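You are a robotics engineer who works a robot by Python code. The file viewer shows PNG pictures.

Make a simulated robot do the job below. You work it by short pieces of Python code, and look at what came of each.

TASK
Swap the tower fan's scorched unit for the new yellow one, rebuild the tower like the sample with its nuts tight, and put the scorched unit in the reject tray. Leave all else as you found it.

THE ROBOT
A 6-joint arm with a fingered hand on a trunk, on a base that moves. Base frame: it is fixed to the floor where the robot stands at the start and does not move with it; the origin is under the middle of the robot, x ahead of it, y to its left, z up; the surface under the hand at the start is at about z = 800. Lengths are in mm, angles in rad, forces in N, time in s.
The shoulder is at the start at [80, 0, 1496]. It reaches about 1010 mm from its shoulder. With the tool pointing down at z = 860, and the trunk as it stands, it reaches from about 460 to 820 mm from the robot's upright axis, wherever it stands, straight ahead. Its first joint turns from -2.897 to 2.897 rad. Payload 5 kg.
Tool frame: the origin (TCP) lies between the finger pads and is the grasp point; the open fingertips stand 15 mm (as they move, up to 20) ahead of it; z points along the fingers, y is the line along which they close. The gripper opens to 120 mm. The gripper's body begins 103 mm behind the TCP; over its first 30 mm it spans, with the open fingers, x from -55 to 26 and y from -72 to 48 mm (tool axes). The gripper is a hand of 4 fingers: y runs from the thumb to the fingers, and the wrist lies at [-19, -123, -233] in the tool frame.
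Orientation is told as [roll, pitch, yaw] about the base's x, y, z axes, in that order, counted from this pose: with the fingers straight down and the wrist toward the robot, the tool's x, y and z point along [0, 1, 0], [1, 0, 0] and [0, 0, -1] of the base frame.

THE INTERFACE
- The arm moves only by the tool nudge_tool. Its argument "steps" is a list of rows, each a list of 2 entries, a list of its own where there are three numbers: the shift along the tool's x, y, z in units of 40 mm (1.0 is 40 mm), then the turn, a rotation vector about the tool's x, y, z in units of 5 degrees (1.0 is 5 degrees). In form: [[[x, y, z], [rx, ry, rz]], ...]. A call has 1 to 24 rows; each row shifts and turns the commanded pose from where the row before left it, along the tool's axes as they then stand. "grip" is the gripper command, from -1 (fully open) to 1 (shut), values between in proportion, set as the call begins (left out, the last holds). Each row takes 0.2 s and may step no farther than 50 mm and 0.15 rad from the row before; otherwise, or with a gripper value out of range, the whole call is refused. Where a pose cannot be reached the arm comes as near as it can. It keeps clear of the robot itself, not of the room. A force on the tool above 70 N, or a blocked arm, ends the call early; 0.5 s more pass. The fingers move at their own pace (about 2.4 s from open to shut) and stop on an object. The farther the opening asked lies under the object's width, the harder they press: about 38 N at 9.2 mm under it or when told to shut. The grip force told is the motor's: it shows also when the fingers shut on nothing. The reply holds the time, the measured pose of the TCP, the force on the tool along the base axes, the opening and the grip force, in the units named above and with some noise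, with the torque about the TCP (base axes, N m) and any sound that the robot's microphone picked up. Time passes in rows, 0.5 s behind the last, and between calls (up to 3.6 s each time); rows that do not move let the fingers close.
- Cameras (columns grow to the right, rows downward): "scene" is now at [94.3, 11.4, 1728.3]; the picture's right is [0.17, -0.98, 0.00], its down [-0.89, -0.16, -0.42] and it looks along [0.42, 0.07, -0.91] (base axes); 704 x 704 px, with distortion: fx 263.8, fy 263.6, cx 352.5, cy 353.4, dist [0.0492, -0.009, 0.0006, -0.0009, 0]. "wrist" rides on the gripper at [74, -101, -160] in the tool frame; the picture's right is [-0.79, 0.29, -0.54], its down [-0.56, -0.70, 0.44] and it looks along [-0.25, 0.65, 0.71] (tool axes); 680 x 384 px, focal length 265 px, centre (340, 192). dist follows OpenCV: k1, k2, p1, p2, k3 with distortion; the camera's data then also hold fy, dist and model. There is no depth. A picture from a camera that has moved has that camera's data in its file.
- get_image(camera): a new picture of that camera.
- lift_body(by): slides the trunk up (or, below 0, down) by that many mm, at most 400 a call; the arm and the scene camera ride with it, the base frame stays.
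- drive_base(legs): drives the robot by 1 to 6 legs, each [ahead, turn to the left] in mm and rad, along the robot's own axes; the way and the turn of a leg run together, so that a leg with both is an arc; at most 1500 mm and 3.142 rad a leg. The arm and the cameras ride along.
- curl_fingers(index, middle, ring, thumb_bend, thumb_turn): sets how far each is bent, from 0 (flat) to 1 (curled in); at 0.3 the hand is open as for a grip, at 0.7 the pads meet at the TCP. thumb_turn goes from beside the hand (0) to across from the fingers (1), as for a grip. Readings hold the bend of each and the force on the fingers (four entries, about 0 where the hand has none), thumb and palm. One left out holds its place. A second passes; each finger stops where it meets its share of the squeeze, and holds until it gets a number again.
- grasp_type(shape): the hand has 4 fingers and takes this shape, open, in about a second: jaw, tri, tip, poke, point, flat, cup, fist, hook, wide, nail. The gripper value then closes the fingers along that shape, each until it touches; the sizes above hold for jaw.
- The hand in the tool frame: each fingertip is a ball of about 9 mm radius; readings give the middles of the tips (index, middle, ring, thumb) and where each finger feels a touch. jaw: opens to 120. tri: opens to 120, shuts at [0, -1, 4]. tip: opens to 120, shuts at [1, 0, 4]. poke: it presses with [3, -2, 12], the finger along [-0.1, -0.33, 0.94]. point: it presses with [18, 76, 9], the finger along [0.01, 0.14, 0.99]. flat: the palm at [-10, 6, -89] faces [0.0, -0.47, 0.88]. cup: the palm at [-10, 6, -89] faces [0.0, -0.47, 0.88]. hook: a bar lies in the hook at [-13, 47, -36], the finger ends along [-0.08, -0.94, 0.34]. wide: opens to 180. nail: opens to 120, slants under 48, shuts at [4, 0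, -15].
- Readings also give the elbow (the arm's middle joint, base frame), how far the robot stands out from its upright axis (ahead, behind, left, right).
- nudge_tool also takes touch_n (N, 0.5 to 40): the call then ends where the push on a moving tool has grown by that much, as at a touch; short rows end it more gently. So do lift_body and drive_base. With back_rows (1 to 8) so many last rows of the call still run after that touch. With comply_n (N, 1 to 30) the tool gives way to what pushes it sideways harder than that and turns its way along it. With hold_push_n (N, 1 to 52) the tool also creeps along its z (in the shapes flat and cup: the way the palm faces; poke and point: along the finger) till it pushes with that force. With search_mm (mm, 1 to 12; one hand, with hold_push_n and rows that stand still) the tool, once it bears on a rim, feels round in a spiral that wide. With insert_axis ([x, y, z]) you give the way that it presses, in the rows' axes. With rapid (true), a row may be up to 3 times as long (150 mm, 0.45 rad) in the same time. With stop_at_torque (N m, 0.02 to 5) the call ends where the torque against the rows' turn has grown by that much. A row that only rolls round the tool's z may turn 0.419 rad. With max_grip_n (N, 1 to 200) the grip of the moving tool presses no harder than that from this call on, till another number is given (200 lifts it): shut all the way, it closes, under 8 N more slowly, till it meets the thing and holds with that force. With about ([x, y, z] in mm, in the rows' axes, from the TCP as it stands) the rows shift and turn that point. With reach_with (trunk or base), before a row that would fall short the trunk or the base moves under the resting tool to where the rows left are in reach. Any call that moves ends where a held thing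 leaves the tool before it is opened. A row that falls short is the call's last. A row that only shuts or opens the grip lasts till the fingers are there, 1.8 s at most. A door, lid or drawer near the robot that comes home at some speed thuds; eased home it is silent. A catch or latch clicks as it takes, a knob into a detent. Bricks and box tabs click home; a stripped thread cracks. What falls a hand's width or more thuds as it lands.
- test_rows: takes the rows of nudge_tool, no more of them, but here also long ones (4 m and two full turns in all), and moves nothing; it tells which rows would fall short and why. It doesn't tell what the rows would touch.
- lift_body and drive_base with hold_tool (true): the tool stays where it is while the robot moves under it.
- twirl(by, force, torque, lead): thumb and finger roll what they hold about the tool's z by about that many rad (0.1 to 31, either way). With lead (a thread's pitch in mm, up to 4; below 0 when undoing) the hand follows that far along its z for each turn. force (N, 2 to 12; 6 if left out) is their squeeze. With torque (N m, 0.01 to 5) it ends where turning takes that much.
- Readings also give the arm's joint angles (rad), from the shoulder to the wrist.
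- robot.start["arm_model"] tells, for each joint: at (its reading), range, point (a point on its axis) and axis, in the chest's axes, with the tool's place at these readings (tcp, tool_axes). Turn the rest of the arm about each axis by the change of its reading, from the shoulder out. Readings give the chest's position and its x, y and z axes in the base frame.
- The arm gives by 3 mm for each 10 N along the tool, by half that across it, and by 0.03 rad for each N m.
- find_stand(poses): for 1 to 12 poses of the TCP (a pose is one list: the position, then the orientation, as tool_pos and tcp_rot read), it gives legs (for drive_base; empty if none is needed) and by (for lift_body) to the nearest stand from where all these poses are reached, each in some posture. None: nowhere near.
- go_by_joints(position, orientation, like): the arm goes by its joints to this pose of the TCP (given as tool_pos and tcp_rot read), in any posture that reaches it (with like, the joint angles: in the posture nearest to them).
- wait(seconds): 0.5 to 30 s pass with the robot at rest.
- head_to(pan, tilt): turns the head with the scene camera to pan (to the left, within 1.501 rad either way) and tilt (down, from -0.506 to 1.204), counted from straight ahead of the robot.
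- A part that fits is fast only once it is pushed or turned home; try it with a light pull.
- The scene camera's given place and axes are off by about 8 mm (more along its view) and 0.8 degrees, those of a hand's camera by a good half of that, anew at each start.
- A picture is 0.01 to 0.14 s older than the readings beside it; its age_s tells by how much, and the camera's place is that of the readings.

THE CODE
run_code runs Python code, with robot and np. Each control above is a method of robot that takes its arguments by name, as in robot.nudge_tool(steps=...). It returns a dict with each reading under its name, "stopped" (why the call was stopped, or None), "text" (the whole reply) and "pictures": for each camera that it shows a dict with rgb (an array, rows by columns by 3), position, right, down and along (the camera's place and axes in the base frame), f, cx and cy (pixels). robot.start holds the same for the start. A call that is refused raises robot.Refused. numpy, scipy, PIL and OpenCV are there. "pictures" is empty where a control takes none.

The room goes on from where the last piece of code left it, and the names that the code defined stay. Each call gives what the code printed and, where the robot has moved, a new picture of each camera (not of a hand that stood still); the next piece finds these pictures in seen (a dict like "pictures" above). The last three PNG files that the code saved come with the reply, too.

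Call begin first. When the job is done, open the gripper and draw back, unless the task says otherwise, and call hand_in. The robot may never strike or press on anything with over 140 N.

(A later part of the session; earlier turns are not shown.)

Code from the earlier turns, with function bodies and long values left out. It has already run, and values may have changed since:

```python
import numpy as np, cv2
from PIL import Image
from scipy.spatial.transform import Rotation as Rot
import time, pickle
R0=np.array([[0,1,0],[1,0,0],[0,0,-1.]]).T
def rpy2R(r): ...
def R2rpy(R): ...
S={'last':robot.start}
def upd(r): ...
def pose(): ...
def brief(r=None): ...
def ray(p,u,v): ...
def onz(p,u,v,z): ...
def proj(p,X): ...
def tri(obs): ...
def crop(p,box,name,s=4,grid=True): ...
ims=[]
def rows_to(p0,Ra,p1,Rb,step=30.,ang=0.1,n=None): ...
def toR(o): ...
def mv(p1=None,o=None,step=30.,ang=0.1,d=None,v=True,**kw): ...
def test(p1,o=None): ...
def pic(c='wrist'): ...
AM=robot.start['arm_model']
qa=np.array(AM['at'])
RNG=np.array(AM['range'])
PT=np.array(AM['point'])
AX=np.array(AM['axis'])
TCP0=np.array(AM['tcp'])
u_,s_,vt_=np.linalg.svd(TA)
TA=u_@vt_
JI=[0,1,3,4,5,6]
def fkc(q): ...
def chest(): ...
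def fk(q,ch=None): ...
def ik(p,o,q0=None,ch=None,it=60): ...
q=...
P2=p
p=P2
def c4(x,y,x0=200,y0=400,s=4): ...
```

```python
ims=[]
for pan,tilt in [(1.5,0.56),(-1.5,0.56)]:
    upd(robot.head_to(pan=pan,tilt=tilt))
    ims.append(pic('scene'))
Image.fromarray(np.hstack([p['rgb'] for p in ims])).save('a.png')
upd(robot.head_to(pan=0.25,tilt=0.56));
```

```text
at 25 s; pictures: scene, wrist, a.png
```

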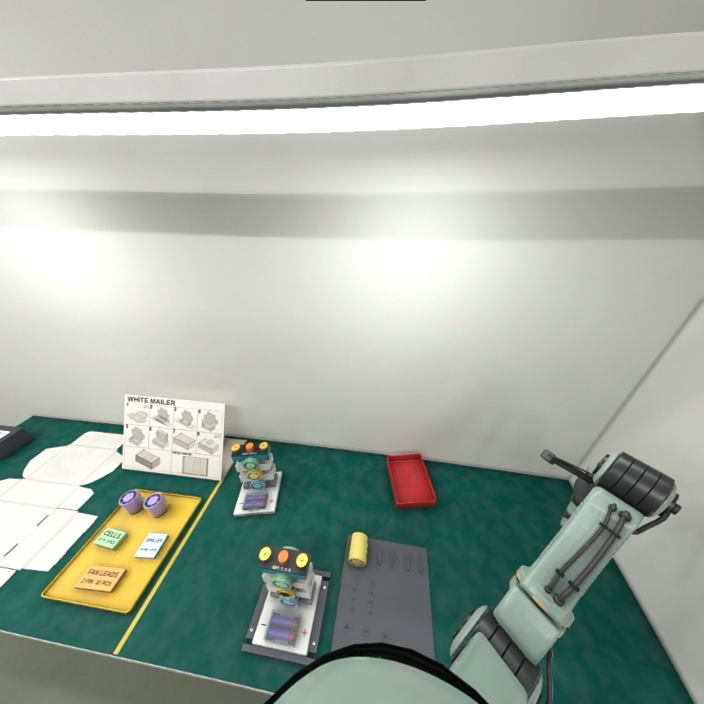

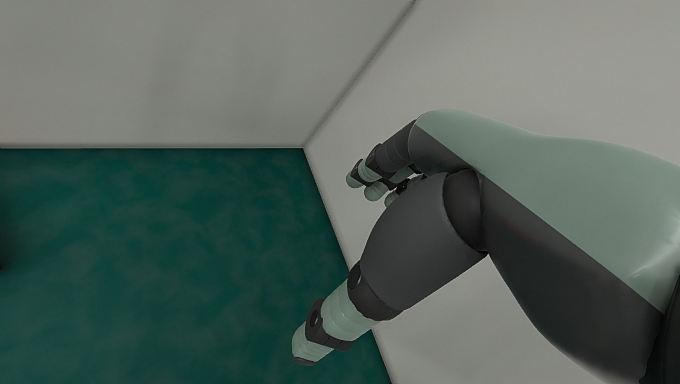

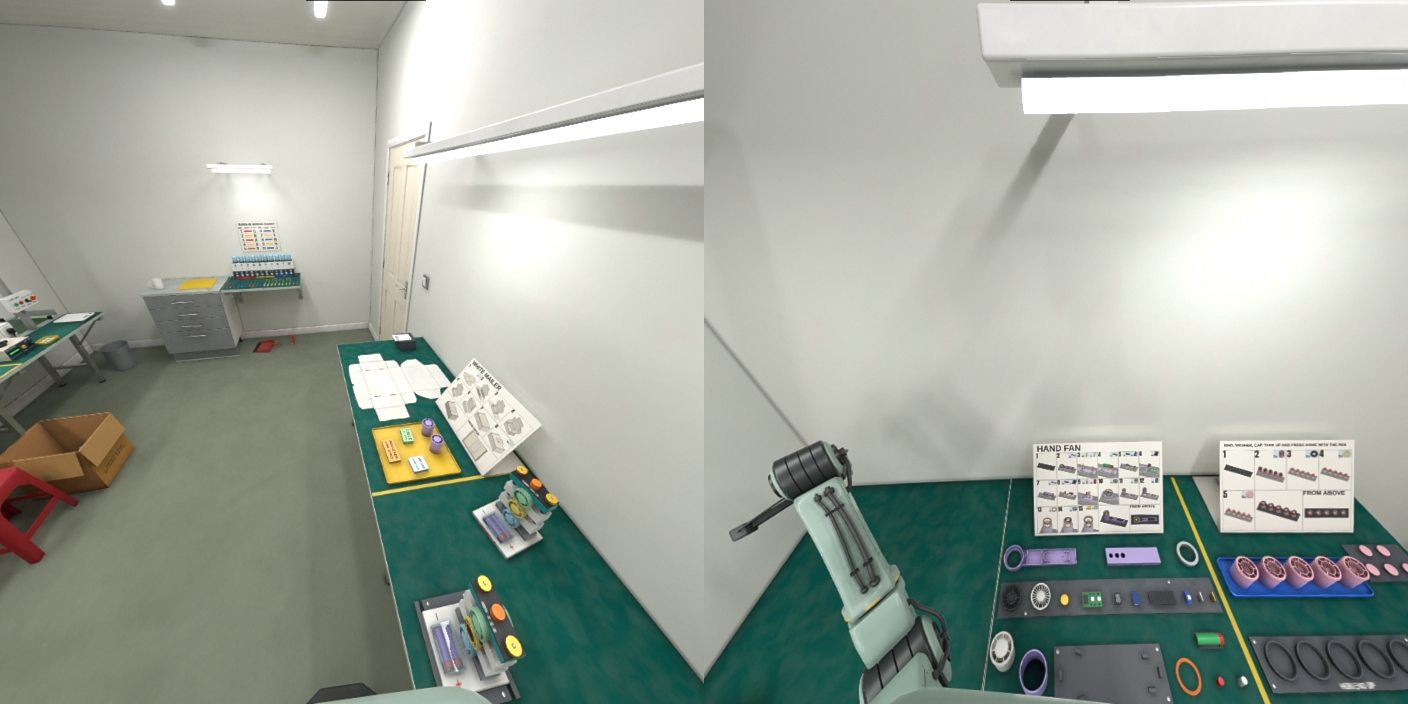

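```python
mv([660,-200,1150],[0,0,-0.3])
mv([660,100,1150],[0,0,0.1])
r=upd(robot.drive_base(legs=[[-170,0]],touch_n=15));print(r['text'])
```

```text
t 27.2 pos [661.4, -199.2, 1146.8] rot [-0.01, 0.0, -0.299] F [-0.1, 0.8, -0.5] T [-0.01, -0.04, -0.01] w 120.0 ff 0.0 stop None {}
t 29.8 pos [660.2, 100.5, 1149.8] rot [0.007, -0.001, 0.092] F [-0.4, 0.2, -0.8] T [0.01, -0.01, 0.0] w 120.0 ff 0.0 stop None {}
time_s: 33.5
tool_pos: [491.9, 98.9, 1150.2]
tcp_rot: [0.007, 0.001, 0.094]
ft_force: [-0.6, 0.1, 0.2]
wrist_torque: [0.03, -0.01, -0.01]
width: 120.0
finger_force: 0.0
shape: jaw
bend: [0.3, 0.3, 0.3, 0.3, 0.97]
finger forces: [0.0, 0.0, 0.0, 0.0, 0.0, 0.0]
fingertips: [[8.3, 68.5, 4.2], [-14.0, 68.8, 4.8], [-35.7, 69.1, -0.6], [0.1, -70.2, 1.6]]
joint angles: [-0.143, 0.461, 0.0, 1.979, -0.024, -1.794, 0.038]
elbow: [124.9, 28.3, 1147.5]
trunk travel left (down, up): [-775.0, 65.0]
robot x, y, heading: [-168.3, -5.7, -0.001]
stands out: [753.0, 296.0, 338.0, 338.0]
chest position: [-168.9, -0.5, 1496.3]
chest axes: [[1.0, 0.0016, 0.0006], [-0.0016, 1.0, 0.0], [-0.0006, 0.0, 1.0]]
head pan, tilt: [0.248, 0.559]
at 34 s; pictures: scene, wrist
```

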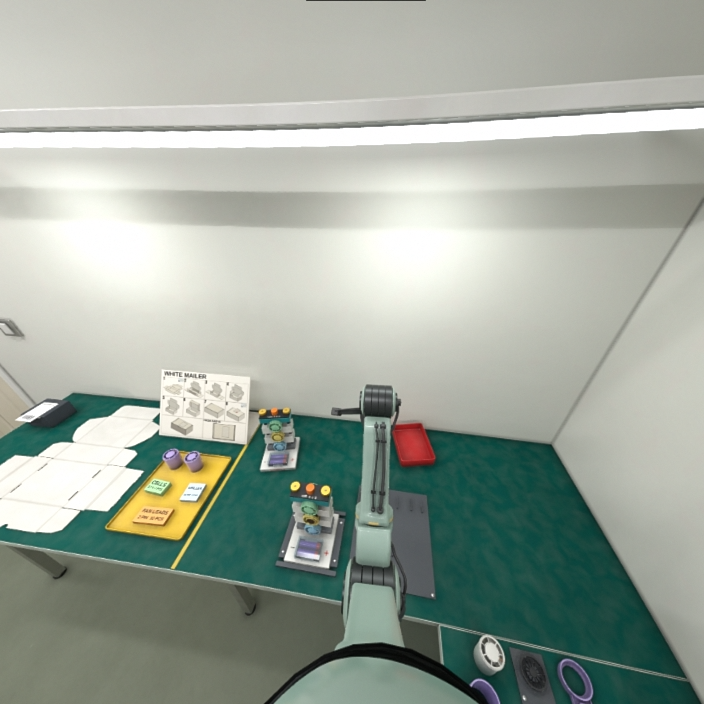

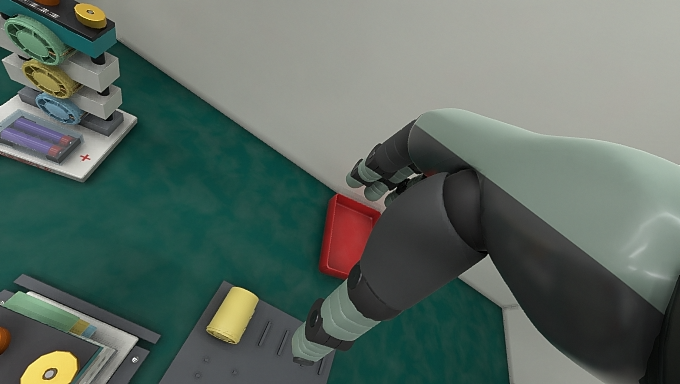

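```python
W0=seen['wrist'];S3=seen['scene']
print(tri([(P2,*c4(410,638)),(S3,325.5,490.5),(W0,47,375)]))
pp,RR=pose()
CAMP=RR.T@(W0['position']-pp); CAMR=RR.T@np.array([W0['right'],W0['down'],W0['along']]).T
print(CAMP,CAMR.T)
def vcam(p,o):
    R=toR(o);C=R@CAMR
    return dict(position=np.array(p)+R@CAMP,right=C[:,0],down=C[:,1],along=C[:,2],f=264.6,cx=340.,cy=192.)
for tp,o in [([300,120,1040],[0,0,0.3]),([280,150,1020],[0,-0.3,0.3]),([270,140,980],[0,-0.4,0.3])]:
    v=vcam(tp,o);print(v['position'].round(),proj(v,[[385,260,970],[385,260,810],[265,245,810]]).round().tolist(),ik(tp,o))
```

```text
(array([ 355.31255972,  199.86905809, 1062.0730856 ]), [[-0.5, 2.8], [1.1, -1.3], [-2.3, -4.3]])
[  73.86885337 -104.79547258 -160.68214409] [[-0.78958929  0.28777017 -0.5419284 ]
 [-0.55975217 -0.6997904   0.44379265]
 [-0.25158588  0.65375401  0.713703  ]]
[ 178.  160. 1201.] [[264.0, 126.0], [230.0, 189.0], [163.0, 244.0]] (array([-0.23072257, -0.10140295,  0.        ,  2.35793087,  0.04079932,
       -1.61263296, -0.05238919]), np.float64(0.00020044908478560592))
[ 117.  177. 1143.] [[280.0, 157.0], [228.0, 231.0], [160.0, 293.0]] (array([-0.37102695, -0.38093628,  0.        ,  2.36795027, -0.06796048,
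       -1.04429315,  0.07678085]), np.float64(0.002196842707420107))
[  96.  164. 1087.] [[289.0, 135.0], [229.0, 221.0], [161.0, 277.0]] (array([-0.34678781, -0.49821953,  0.        ,  2.25945422, -0.06345804,
       -0.71776842,  0.07212493]), np.float64(0.0009613517975056607))
at 34 s; pictures: none, as the robot has not moved
```

```python
crop(W0,(0,0,340,384),'a.png',3)
crop(S3,(240,390,450,610),'b.png',5)
mv([440,100,1150],[0,0,0.2])
W1=pic()
```

```text
t 34.4 pos [441.8, 101.4, 1149.4] rot [-0.002, -0.002, 0.202] F [-0.3, 0.1, -0.6] T [-0.01, 0.0, 0.02] w 120.0 ff 0.1 stop None {}
at 34 s; pictures: scene, wrist, a.png, b.png
```

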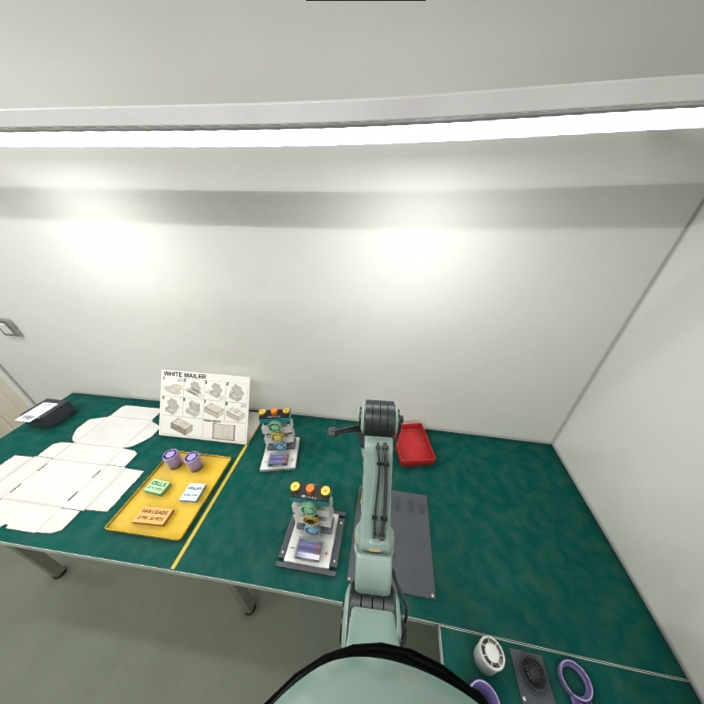

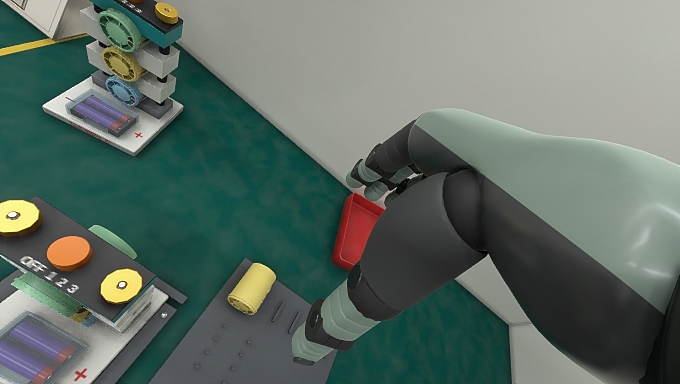

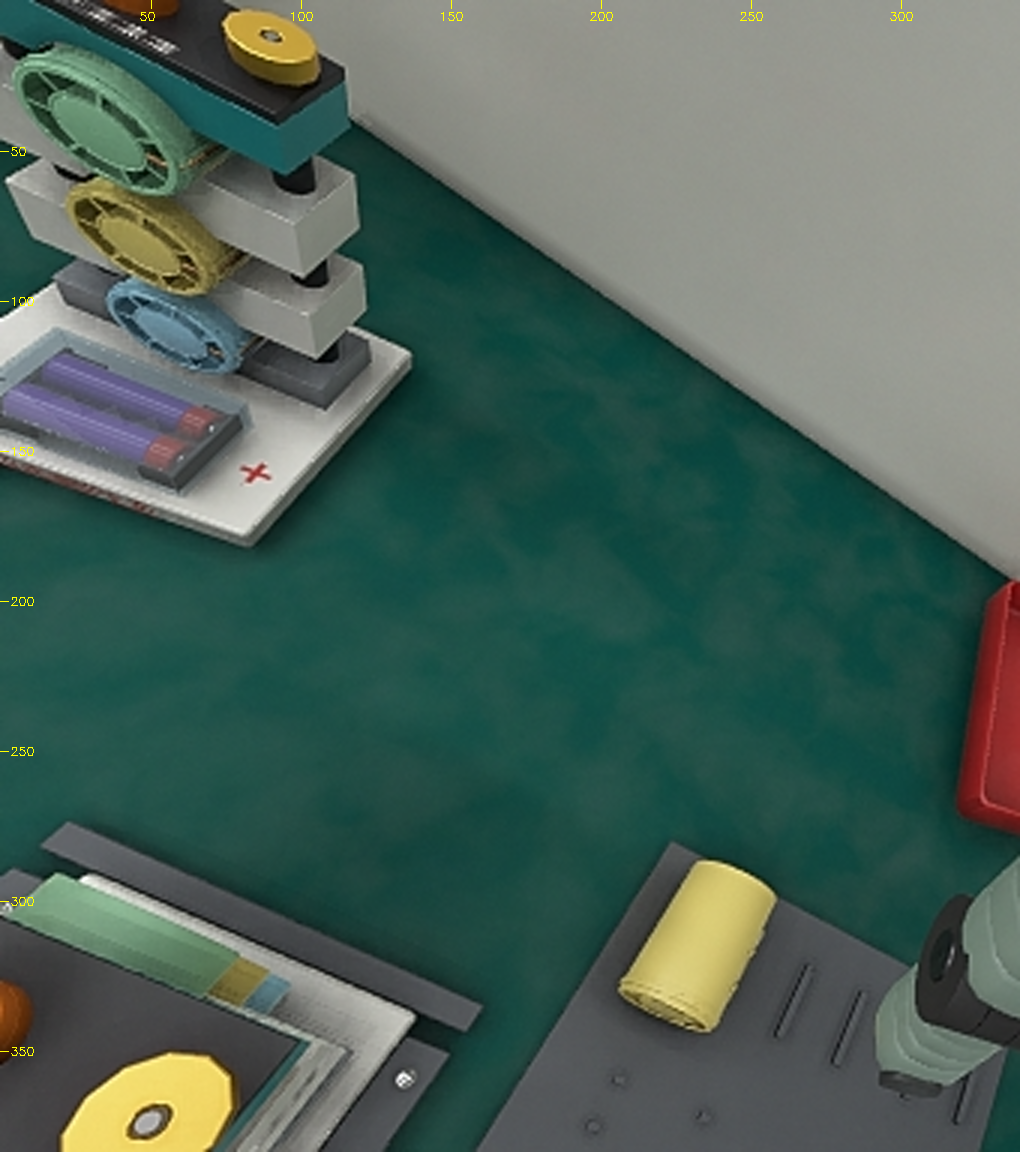

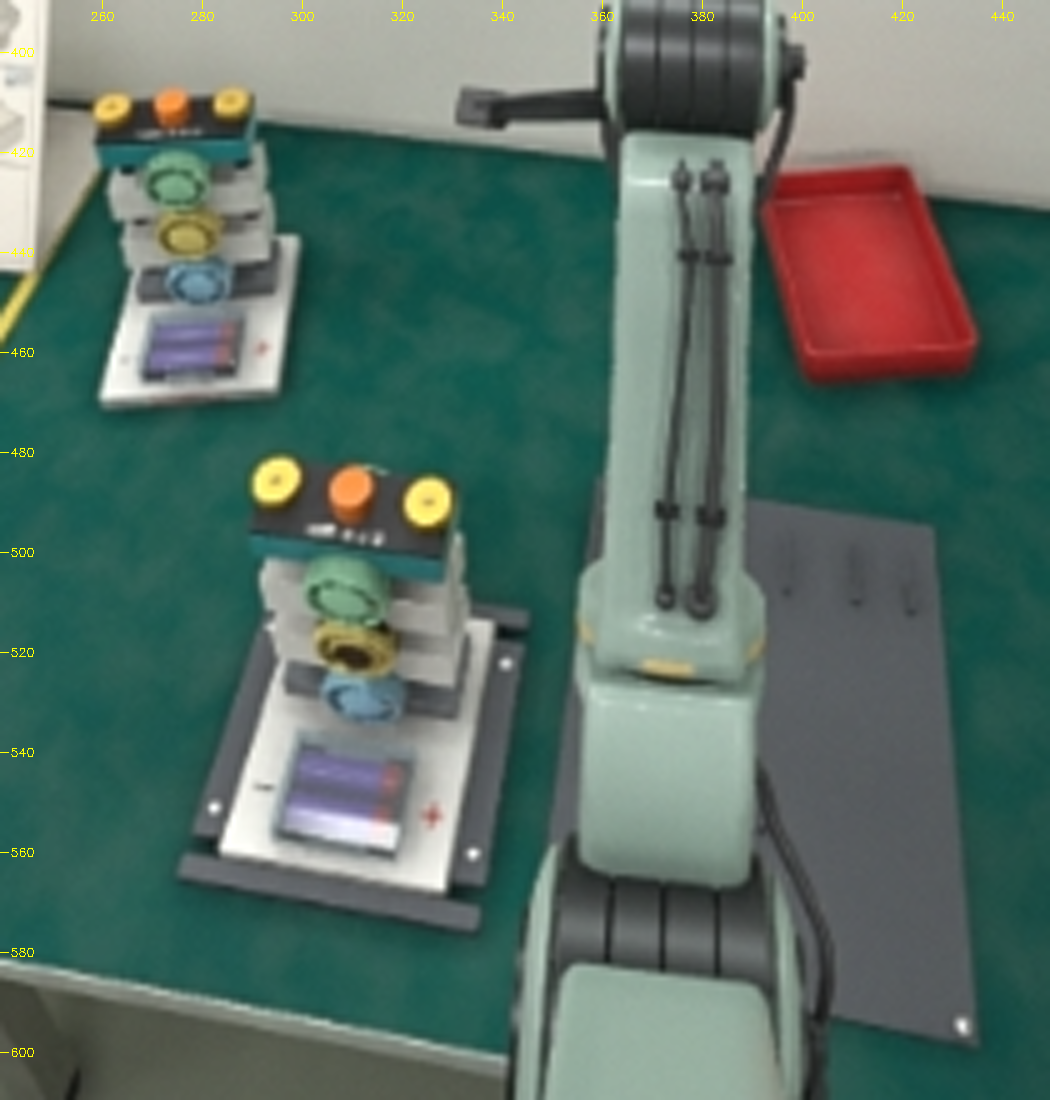

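```python
upd(robot.wait(seconds=0.5)); W1=pic()
pp,RR=pose()
print(RR.T@(W1['position']-pp))
p=robot.start['pictures']['wrist'];print(R0.T@(p['position']-robot.start['tool_pos']))
CAMP=np.array([73.5,-102.2,-160.2])
print('nut',tri([(W0,50.3,374),(W1,121.5,285)]))
print('nut',tri([(P2,*c4(410,638)),(S3,325.2,489.6),(W0,50.3,374),(W1,121.5,285)]))
print('screw',tri([(P2,*c4(499,749)),(S3,340.8,522.2),(W0,134.7,359.3),(W1,164,315)]))
print('mat',tri([(P2,*c4(594,540)),(W0,224,280.5),(W1,245.5,258)]))
print('plus',tri([(P2,*c4(290,402)),(S3,292,459.2),(W0,85,157.3),(W1,138.5,135)]))
print('snut',tri([(P2,*c4(258,179)),(S3,285.8,409.6),(W0,90,11.7),(W1,166,8)]))
```

```text
[  74.48200182 -104.38608038 -161.17297424]
[  73.4 -102.2 -160.2]
nut (array([ 350.47540393,  203.66293807, 1019.0635683 ]), [[-2.3, -0.6], [1.6, 0.8]])
nut (array([ 352.32737427,  198.19346141, 1068.18978439]), [[-0.6, 3.3], [1.5, -0.5], [-11.5, 4.4], [7.5, -9.2]])
screw (array([373.66601413, 166.51279193, 874.76560605]), [[-1.2, 3.3], [0.5, -0.9], [-2.1, 2.3], [4.9, -4.5]])
mat (array([497.83220198, 138.02038072, 881.54982149]), [[-1.7, 4.0], [0.7, 0.4], [5.5, -4.4]])
plus (array([543.73559007, 413.26759486, 860.09060583]), [[-0.3, 4.1], [1.4, 2.0], [-1.8, -5.9], [3.5, -6.6]])
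snut (array([ 642.37514321,  477.42174638, 1014.43881384]), [[-1.5, 1.8], [-0.8, 2.4], [5.3, -5.1], [5.6, -0.9]])
at 35 s; pictures: scene, wrist
```

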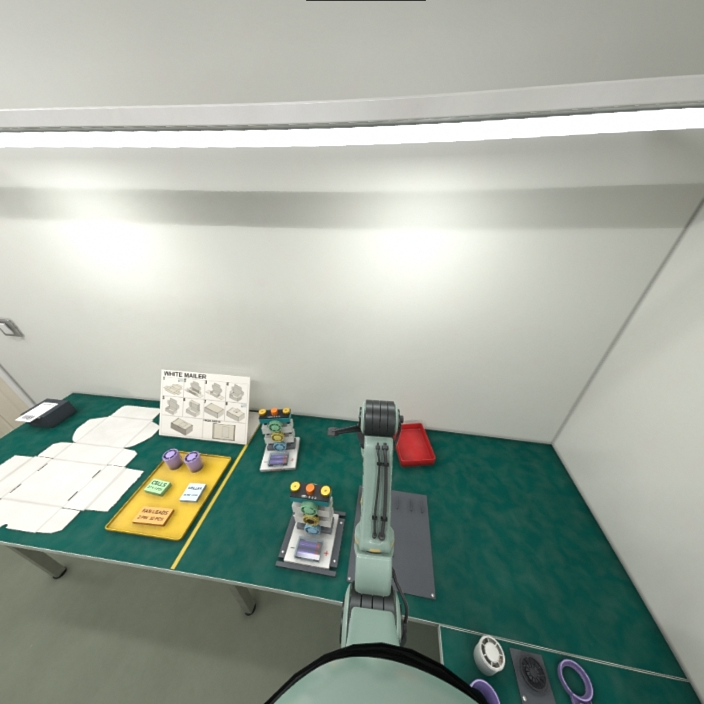

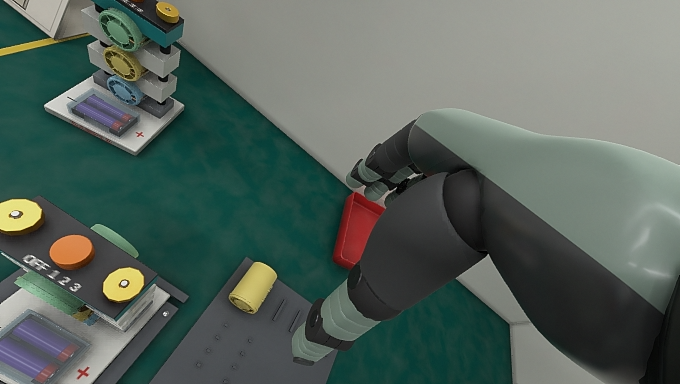

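```python
VIEWS=[]
def snap(tag=''):
    upd(robot.wait(seconds=0.5)); p=dict(pic()); p['tp'],p['tR']=pose(); p['tag']=tag; p['q']=S['last']['joint angles']; VIEWS.append(p)
    print('view',len(VIEWS)-1,tag,p['tp'],(p['tR'].T@(p['position']-p['tp'])).round(1))
    return p
def safe_mv(p,o,**kw):
    q,e=ik(p,o)
    if e>1: print('unreachable',p,o,e,q.round(2)); return None
    return mv(p,o,**kw)
snap()
safe_mv([330,130,1100],[0,0,0.3]);a=snap()
safe_mv([270,150,1080],[0,-0.3,0.3]);b=snap()
safe_mv([240,130,1000],[0,-0.45,0.3]);c=snap()
Image.fromarray(np.vstack([a['rgb'],b['rgb']])).save('a.png')
crop(c,(100,60,360,340),'b.png',4)
```

```text
view 0  [ 439.8  102.2 1149.6] [  74.5 -104.4 -161.3]
t 36.9 pos [330.1, 128.2, 1101.2] rot [0.0, -0.007, 0.297] F [-0.5, 0.1, 0.7] T [-0.01, 0.01, 0.0] w 120.0 ff 0.2 stop None {}
view 1  [ 330.2  128.1 1100.7] [  75.  -103.3 -161.3]
t 38.4 pos [276.2, 148.1, 1082.3] rot [-0.002, -0.261, 0.303] F [0.3, -0.1, -0.2] T [0.0, 0.01, -0.03] w 120.0 ff 0.0 stop None {}
view 2  [ 276.   148.  1082.1] [  75.  -102.5 -160.5]
t 39.1 pos [276.1, 148.1, 1082.0] rot [0.0, -0.259, 0.303] F [-0.6, 1.1, -0.1] T [-0.03, -0.02, -0.01] w 120.0 ff 0.0 stop None {}
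view 3  [ 276.1  148.  1082. ] [  75.1 -102.6 -160.6]
at 40 s; pictures: scene, wrist, a.png, b.png
```

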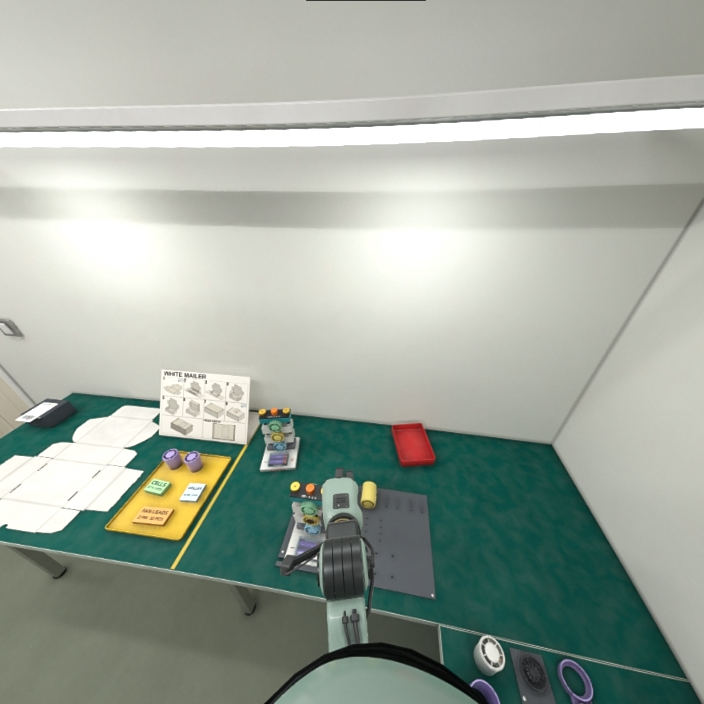

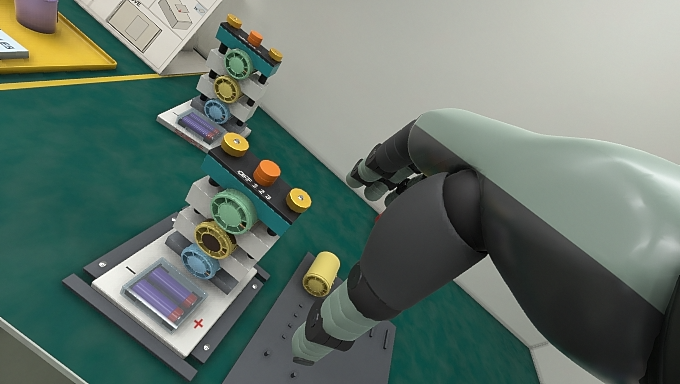

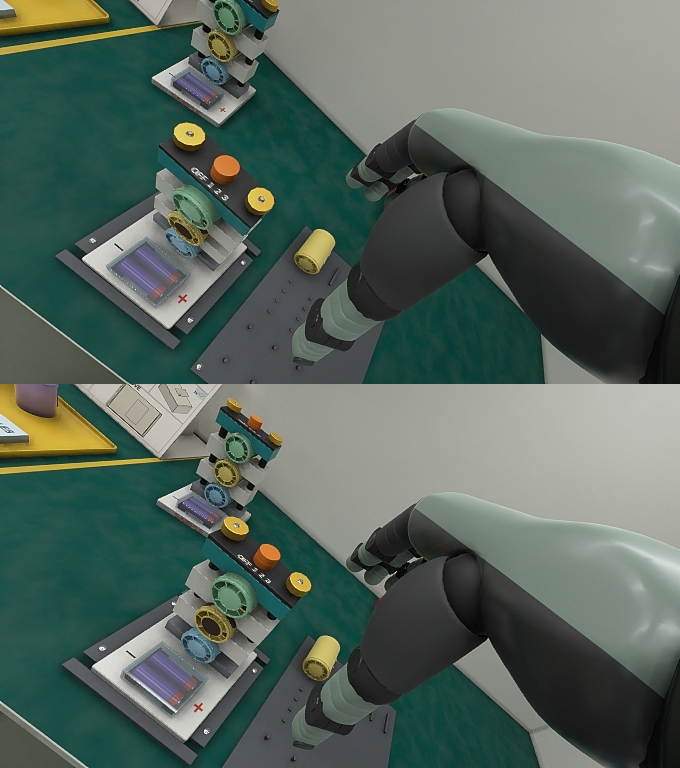

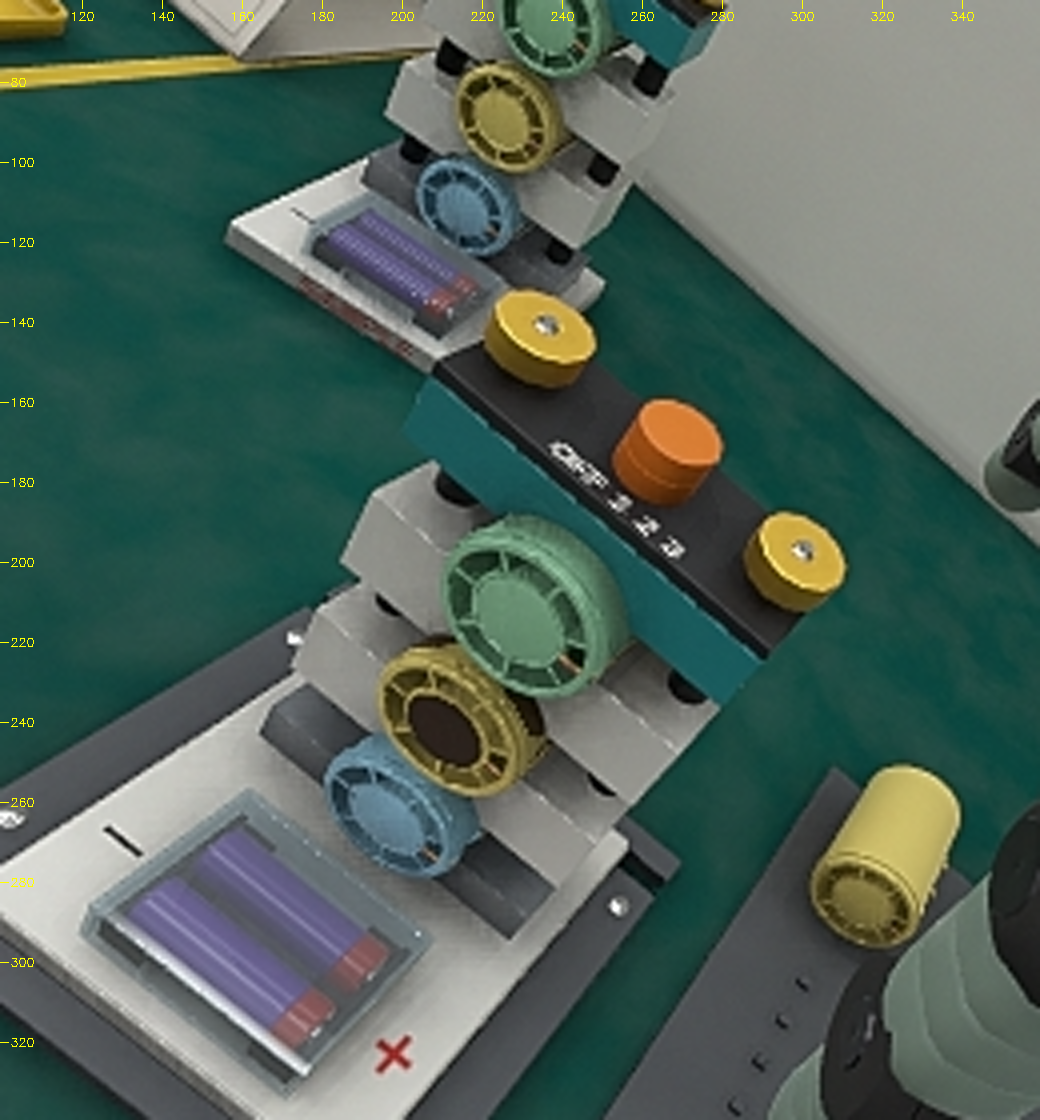

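```python
def brief(r=None):
    r=r or S['last']
    print('t',r['time_s'],'pos',r['tool_pos'],'rot',r['tcp_rot'],'F',r['ft_force'],'T',r['wrist_torque'],'w',r['width'],'ff',r['finger_force'],'stop',r['stopped'])
    known=('time_s','tool_pos','tcp_rot','ft_force','wrist_torque','width','finger_force','shape','bend','finger forces','fingertips','joint angles','elbow','trunk travel','robot x','stands out','chest','head pan')
    for l in r['text'].split('\n'):
        if not l.startswith(known): print('   >>',l)
test([240,130,1000],[0,-0.45,0.3])
test([420,80,960],[0,0,1.2])
test([420,100,960],[0,-0.4,1.5])
a,b=VIEWS[1],VIEWS[3]
print(tri([(VIEWS[0],123.5,283.5),(a,261,199),(b,300.5,197)]),tri([(VIEWS[0],16,213.5),(a,189.5,134),(b,236,140.5)]),tri([(VIEWS[0],165,314),(a,243,262),(b,254,286)]))
```

```text
would fall short: row 1, 2, 3, 4, 5, 6, 7, 8 (row 1: the arm would meet the robot's body; short by 11.0 mm and 0.017 rad; no clear posture reaches the last pose from here; it does with the base 100.0 mm ahead and 0.0 to the left; it does with the tool turned by [-0.157, 0.506, 0.0] rad about the base axes; with reach_with the robot looks for a place from which the rows are in reach)
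fingertips at the last pose, as now bent (base frame): [[298.0, 155.0, 1025.0], [306.0, 134.0, 1025.0], [311.0, 113.0, 1030.0], [181.0, 110.0, 967.0]]
every row is in reach
fingertips at the last pose, as now bent (base frame): [[437.0, 145.0, 956.0], [458.0, 138.0, 955.0], [479.0, 131.0, 960.0], [395.0, 13.0, 958.0]]
every row is in reach
fingertips at the last pose, as now bent (base frame): [[417.0, 163.0, 982.0], [439.0, 163.0, 982.0], [461.0, 160.0, 987.0], [416.0, 35.0, 931.0]]
(array([ 350.8950525 ,  204.40964001, 1027.93564858]), [[-0.9, -0.8], [-0.1, -0.2], [0.6, 0.8]]) (array([ 343.14440827,  296.20232147, 1026.67610703]), [[-1.6, -0.8], [-0.2, -0.7], [0.7, 1.4]]) (array([375.02046798, 169.86021693, 814.04829662]), [[-0.3, -0.8], [-0.4, 0.4], [0.7, 0.3]])
at 40 s; pictures: scene, wrist
```

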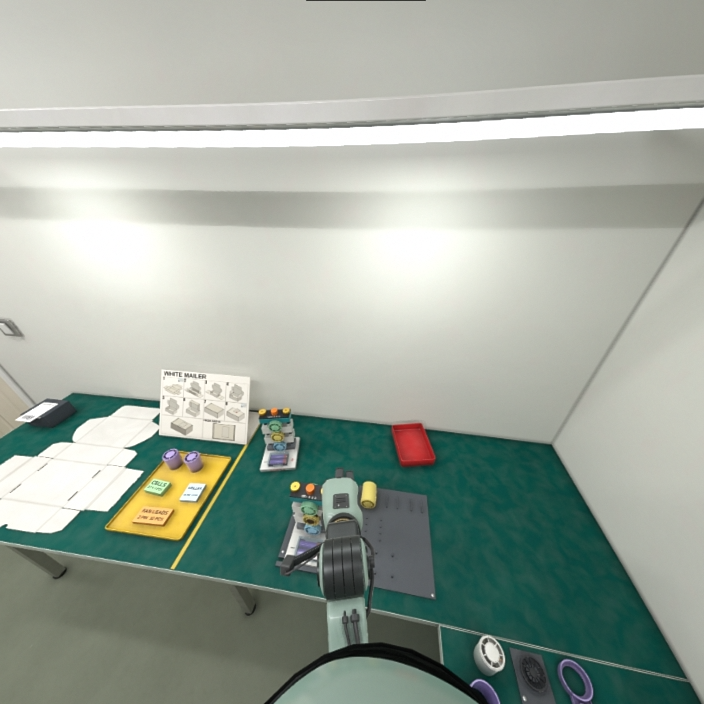

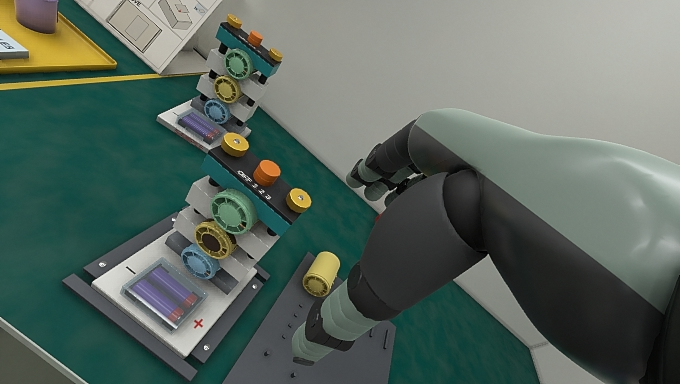

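```python
safe_mv([380,40,1110],[0,-0.2,0.3]);a=snap()
safe_mv([430,20,1100],[0,-0.3,1.3]);b=snap()
safe_mv([440,30,970],[0,-0.55,1.4]);c=snap()
Image.fromarray(np.vstack([a['rgb'],b['rgb']])).save('a.png')
crop(c,(60,0,360,330),'b.png',4)
```

```text
t 41.4 pos [378.9, 38.5, 1110.5] rot [-0.003, -0.203, 0.303] F [0.1, -0.2, -0.3] T [-0.01, -0.04, -0.01] w 120.0 ff 0.0 stop None
   >> joints allow a turn about the tool's z of: [1.396, -1.047]
view 4  [ 379.4   38.4 1110.2] [  73.6 -102.9 -163. ]
t 44.6 pos [431.8, 20.4, 1097.9] rot [0.005, -0.304, 1.293] F [-0.2, -0.3, -0.1] T [-0.03, -0.01, 0.02] w 120.0 ff 0.1 stop None
   >> joints allow a turn about the tool's z of: [2.269, -0.175]
view 5  [ 431.6   20.1 1098. ] [  77.9 -101.3 -162.4]
t 46.6 pos [438.2, 30.7, 974.1] rot [0.001, -0.555, 1.399] F [-0.3, -1.0, -0.2] T [-0.01, 0.0, 0.0] w 120.0 ff 0.2 stop None
   >> joints allow a turn about the tool's z of: [2.967, -0.524]
view 6  [438.2  30.6 973.8] [  75.3 -100.1 -159.3]
at 47 s; pictures: scene, wrist, a.png, b.png
```

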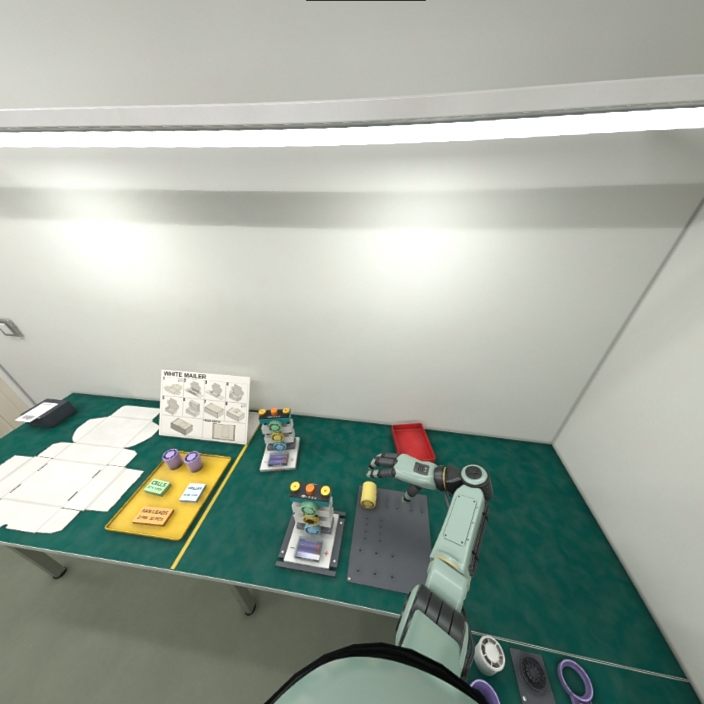

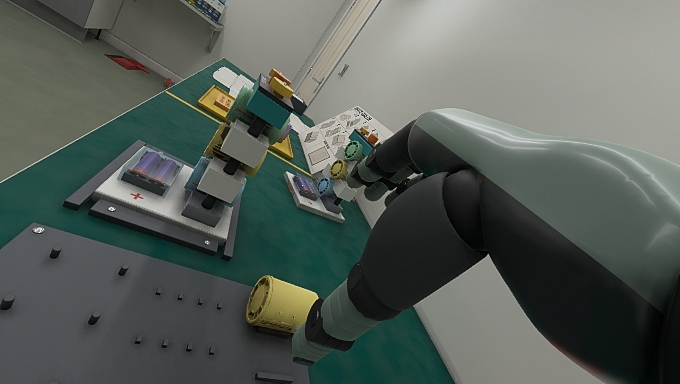

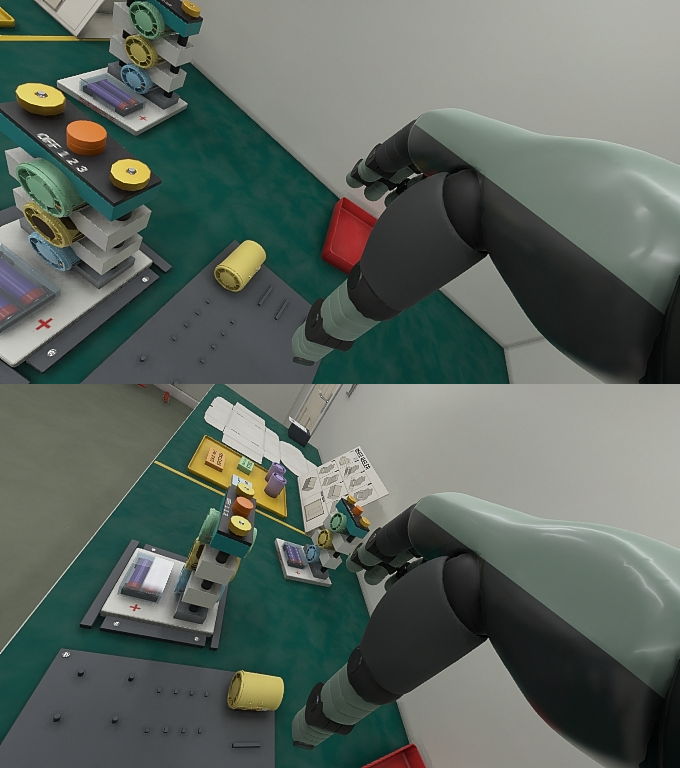

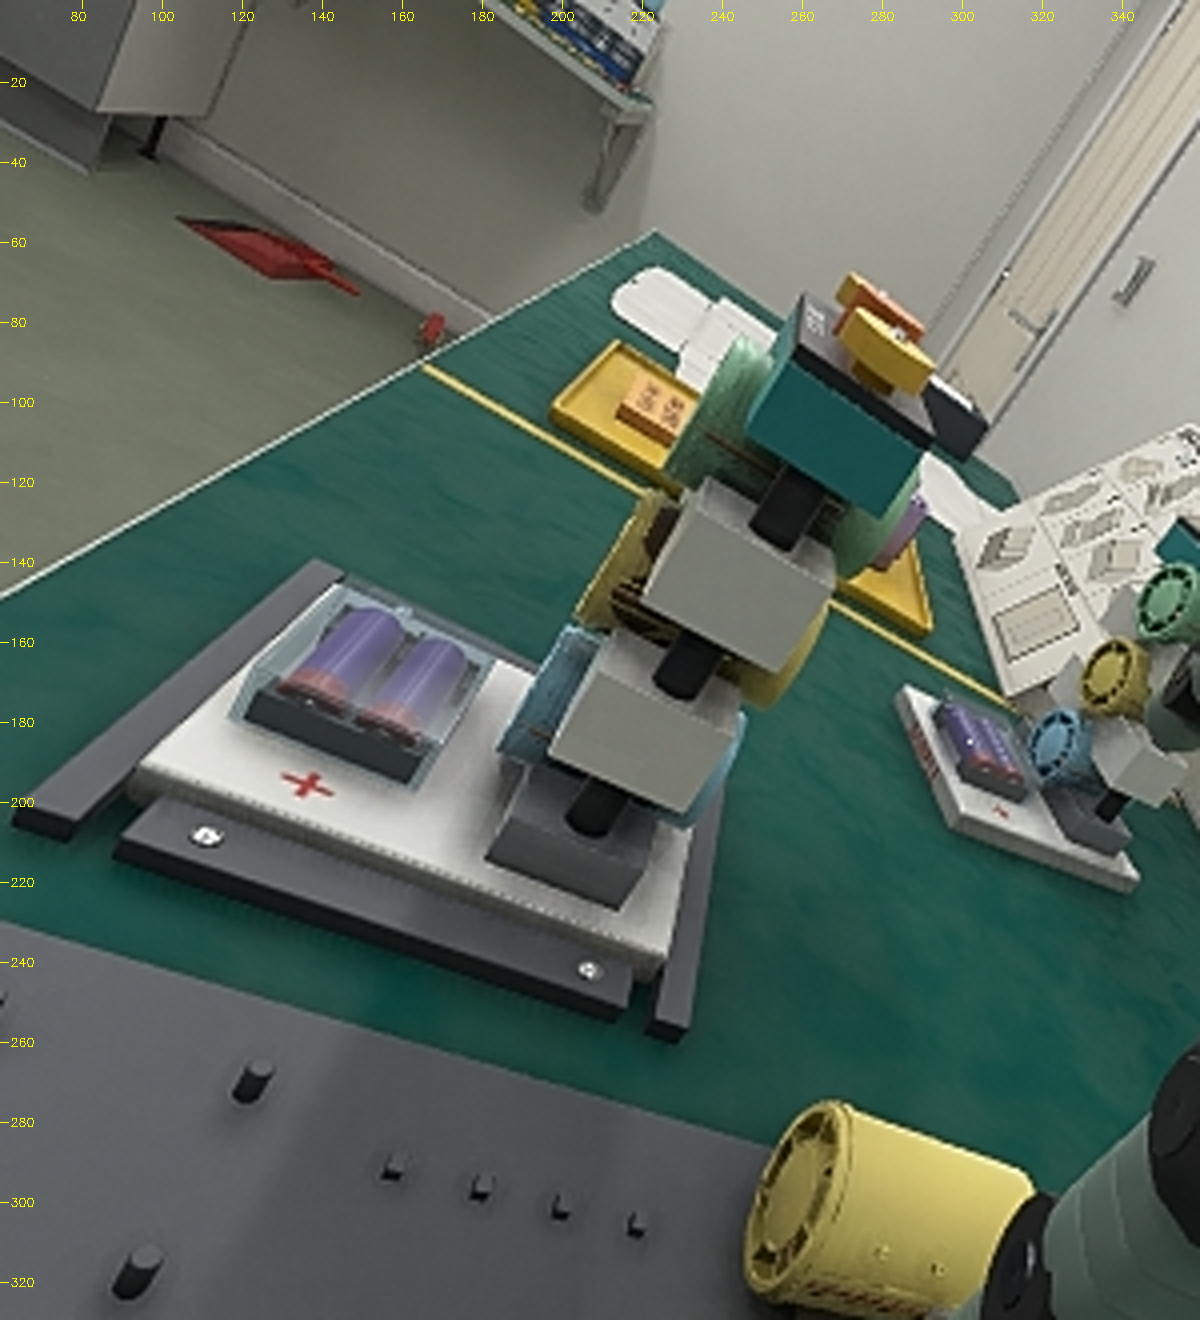

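```python
def camR(p): return np.array([p['right'],p['down'],p['along']]).T
ref=VIEWS[0]['tR'].T@camR(VIEWS[0])
for p in VIEWS:
    print((p['tR'].T@(p['position']-p['tp'])).round(1), (Rot.from_matrix(p['tR'].T@camR(p)@ref.T).as_rotvec()*1000).round(1), (fk(p['q'])[0]-p['tp']).round(1),(Rot.from_matrix(p['tR'].T@fk(p['q'])[1]).as_rotvec()*1000).round(1))
safe_mv([440,60,920],[0,-0.6,1.4]);a=snap()
crop(a,(100,0,380,384),'a.png',3)
safe_mv([480,40,960],[0,0,1.4]);b=snap()
crop(b,(0,0,380,384),'b.png',3)
```

```text
[  74.5 -104.4 -161.3] [0. 0. 0.] [-0.2 -0.8  1.4] [-0.9 -3.4  0.2]
[  75.  -103.3 -161.3] [-1.1  3.8  1.1] [-0.1  1.1  0.6] [ 1.   1.1 -1.4]
[  75.  -102.5 -160.5] [0.2 4.8 2.8] [ 0.9 -0.2 -0.5] [0.5 0.1 1.4]
[  75.1 -102.6 -160.6] [0.4 4.7 2.9] [ 0.8 -0.2 -0.4] [0.5 0.1 1.4]
[  73.6 -102.9 -163. ] [-0.6  4.2  3.7] [0.4 0.3 0.3] [0.2 1.2 0.3]
[  77.9 -101.3 -162.4] [-1.   5.2  1. ] [-1.6  1.   1.5] [-0.6  0.9 -1.5]
[  75.3 -100.1 -159.3] [2.3 4.2 3.2] [ 1.3 -0.2 -0.8] [ 2.4 -1.   1.3]
t 48.0 pos [442.2, 61.1, 917.8] rot [-0.001, -0.598, 1.401] F [0.0, 1.2, 0.4] T [-0.01, 0.01, 0.02] w 120.0 ff 0.0 stop None
   >> joints allow a turn about the tool's z of: [3.491, -1.222]
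view 7  [441.8  60.8 918.1] [  75.7 -102.4 -162. ]
t 50.2 pos [478.8, 38.6, 961.3] rot [-0.001, 0.004, 1.399] F [0.1, -0.5, 0.6] T [-0.01, 0.02, -0.04] w 120.0 ff 0.0 stop None
   >> joints allow a turn about the tool's z of: [3.142, -1.222]
view 8  [478.8  38.4 961.2] [  74.2 -101.2 -159.8]
at 51 s; pictures: scene, wrist, a.png, b.png
```

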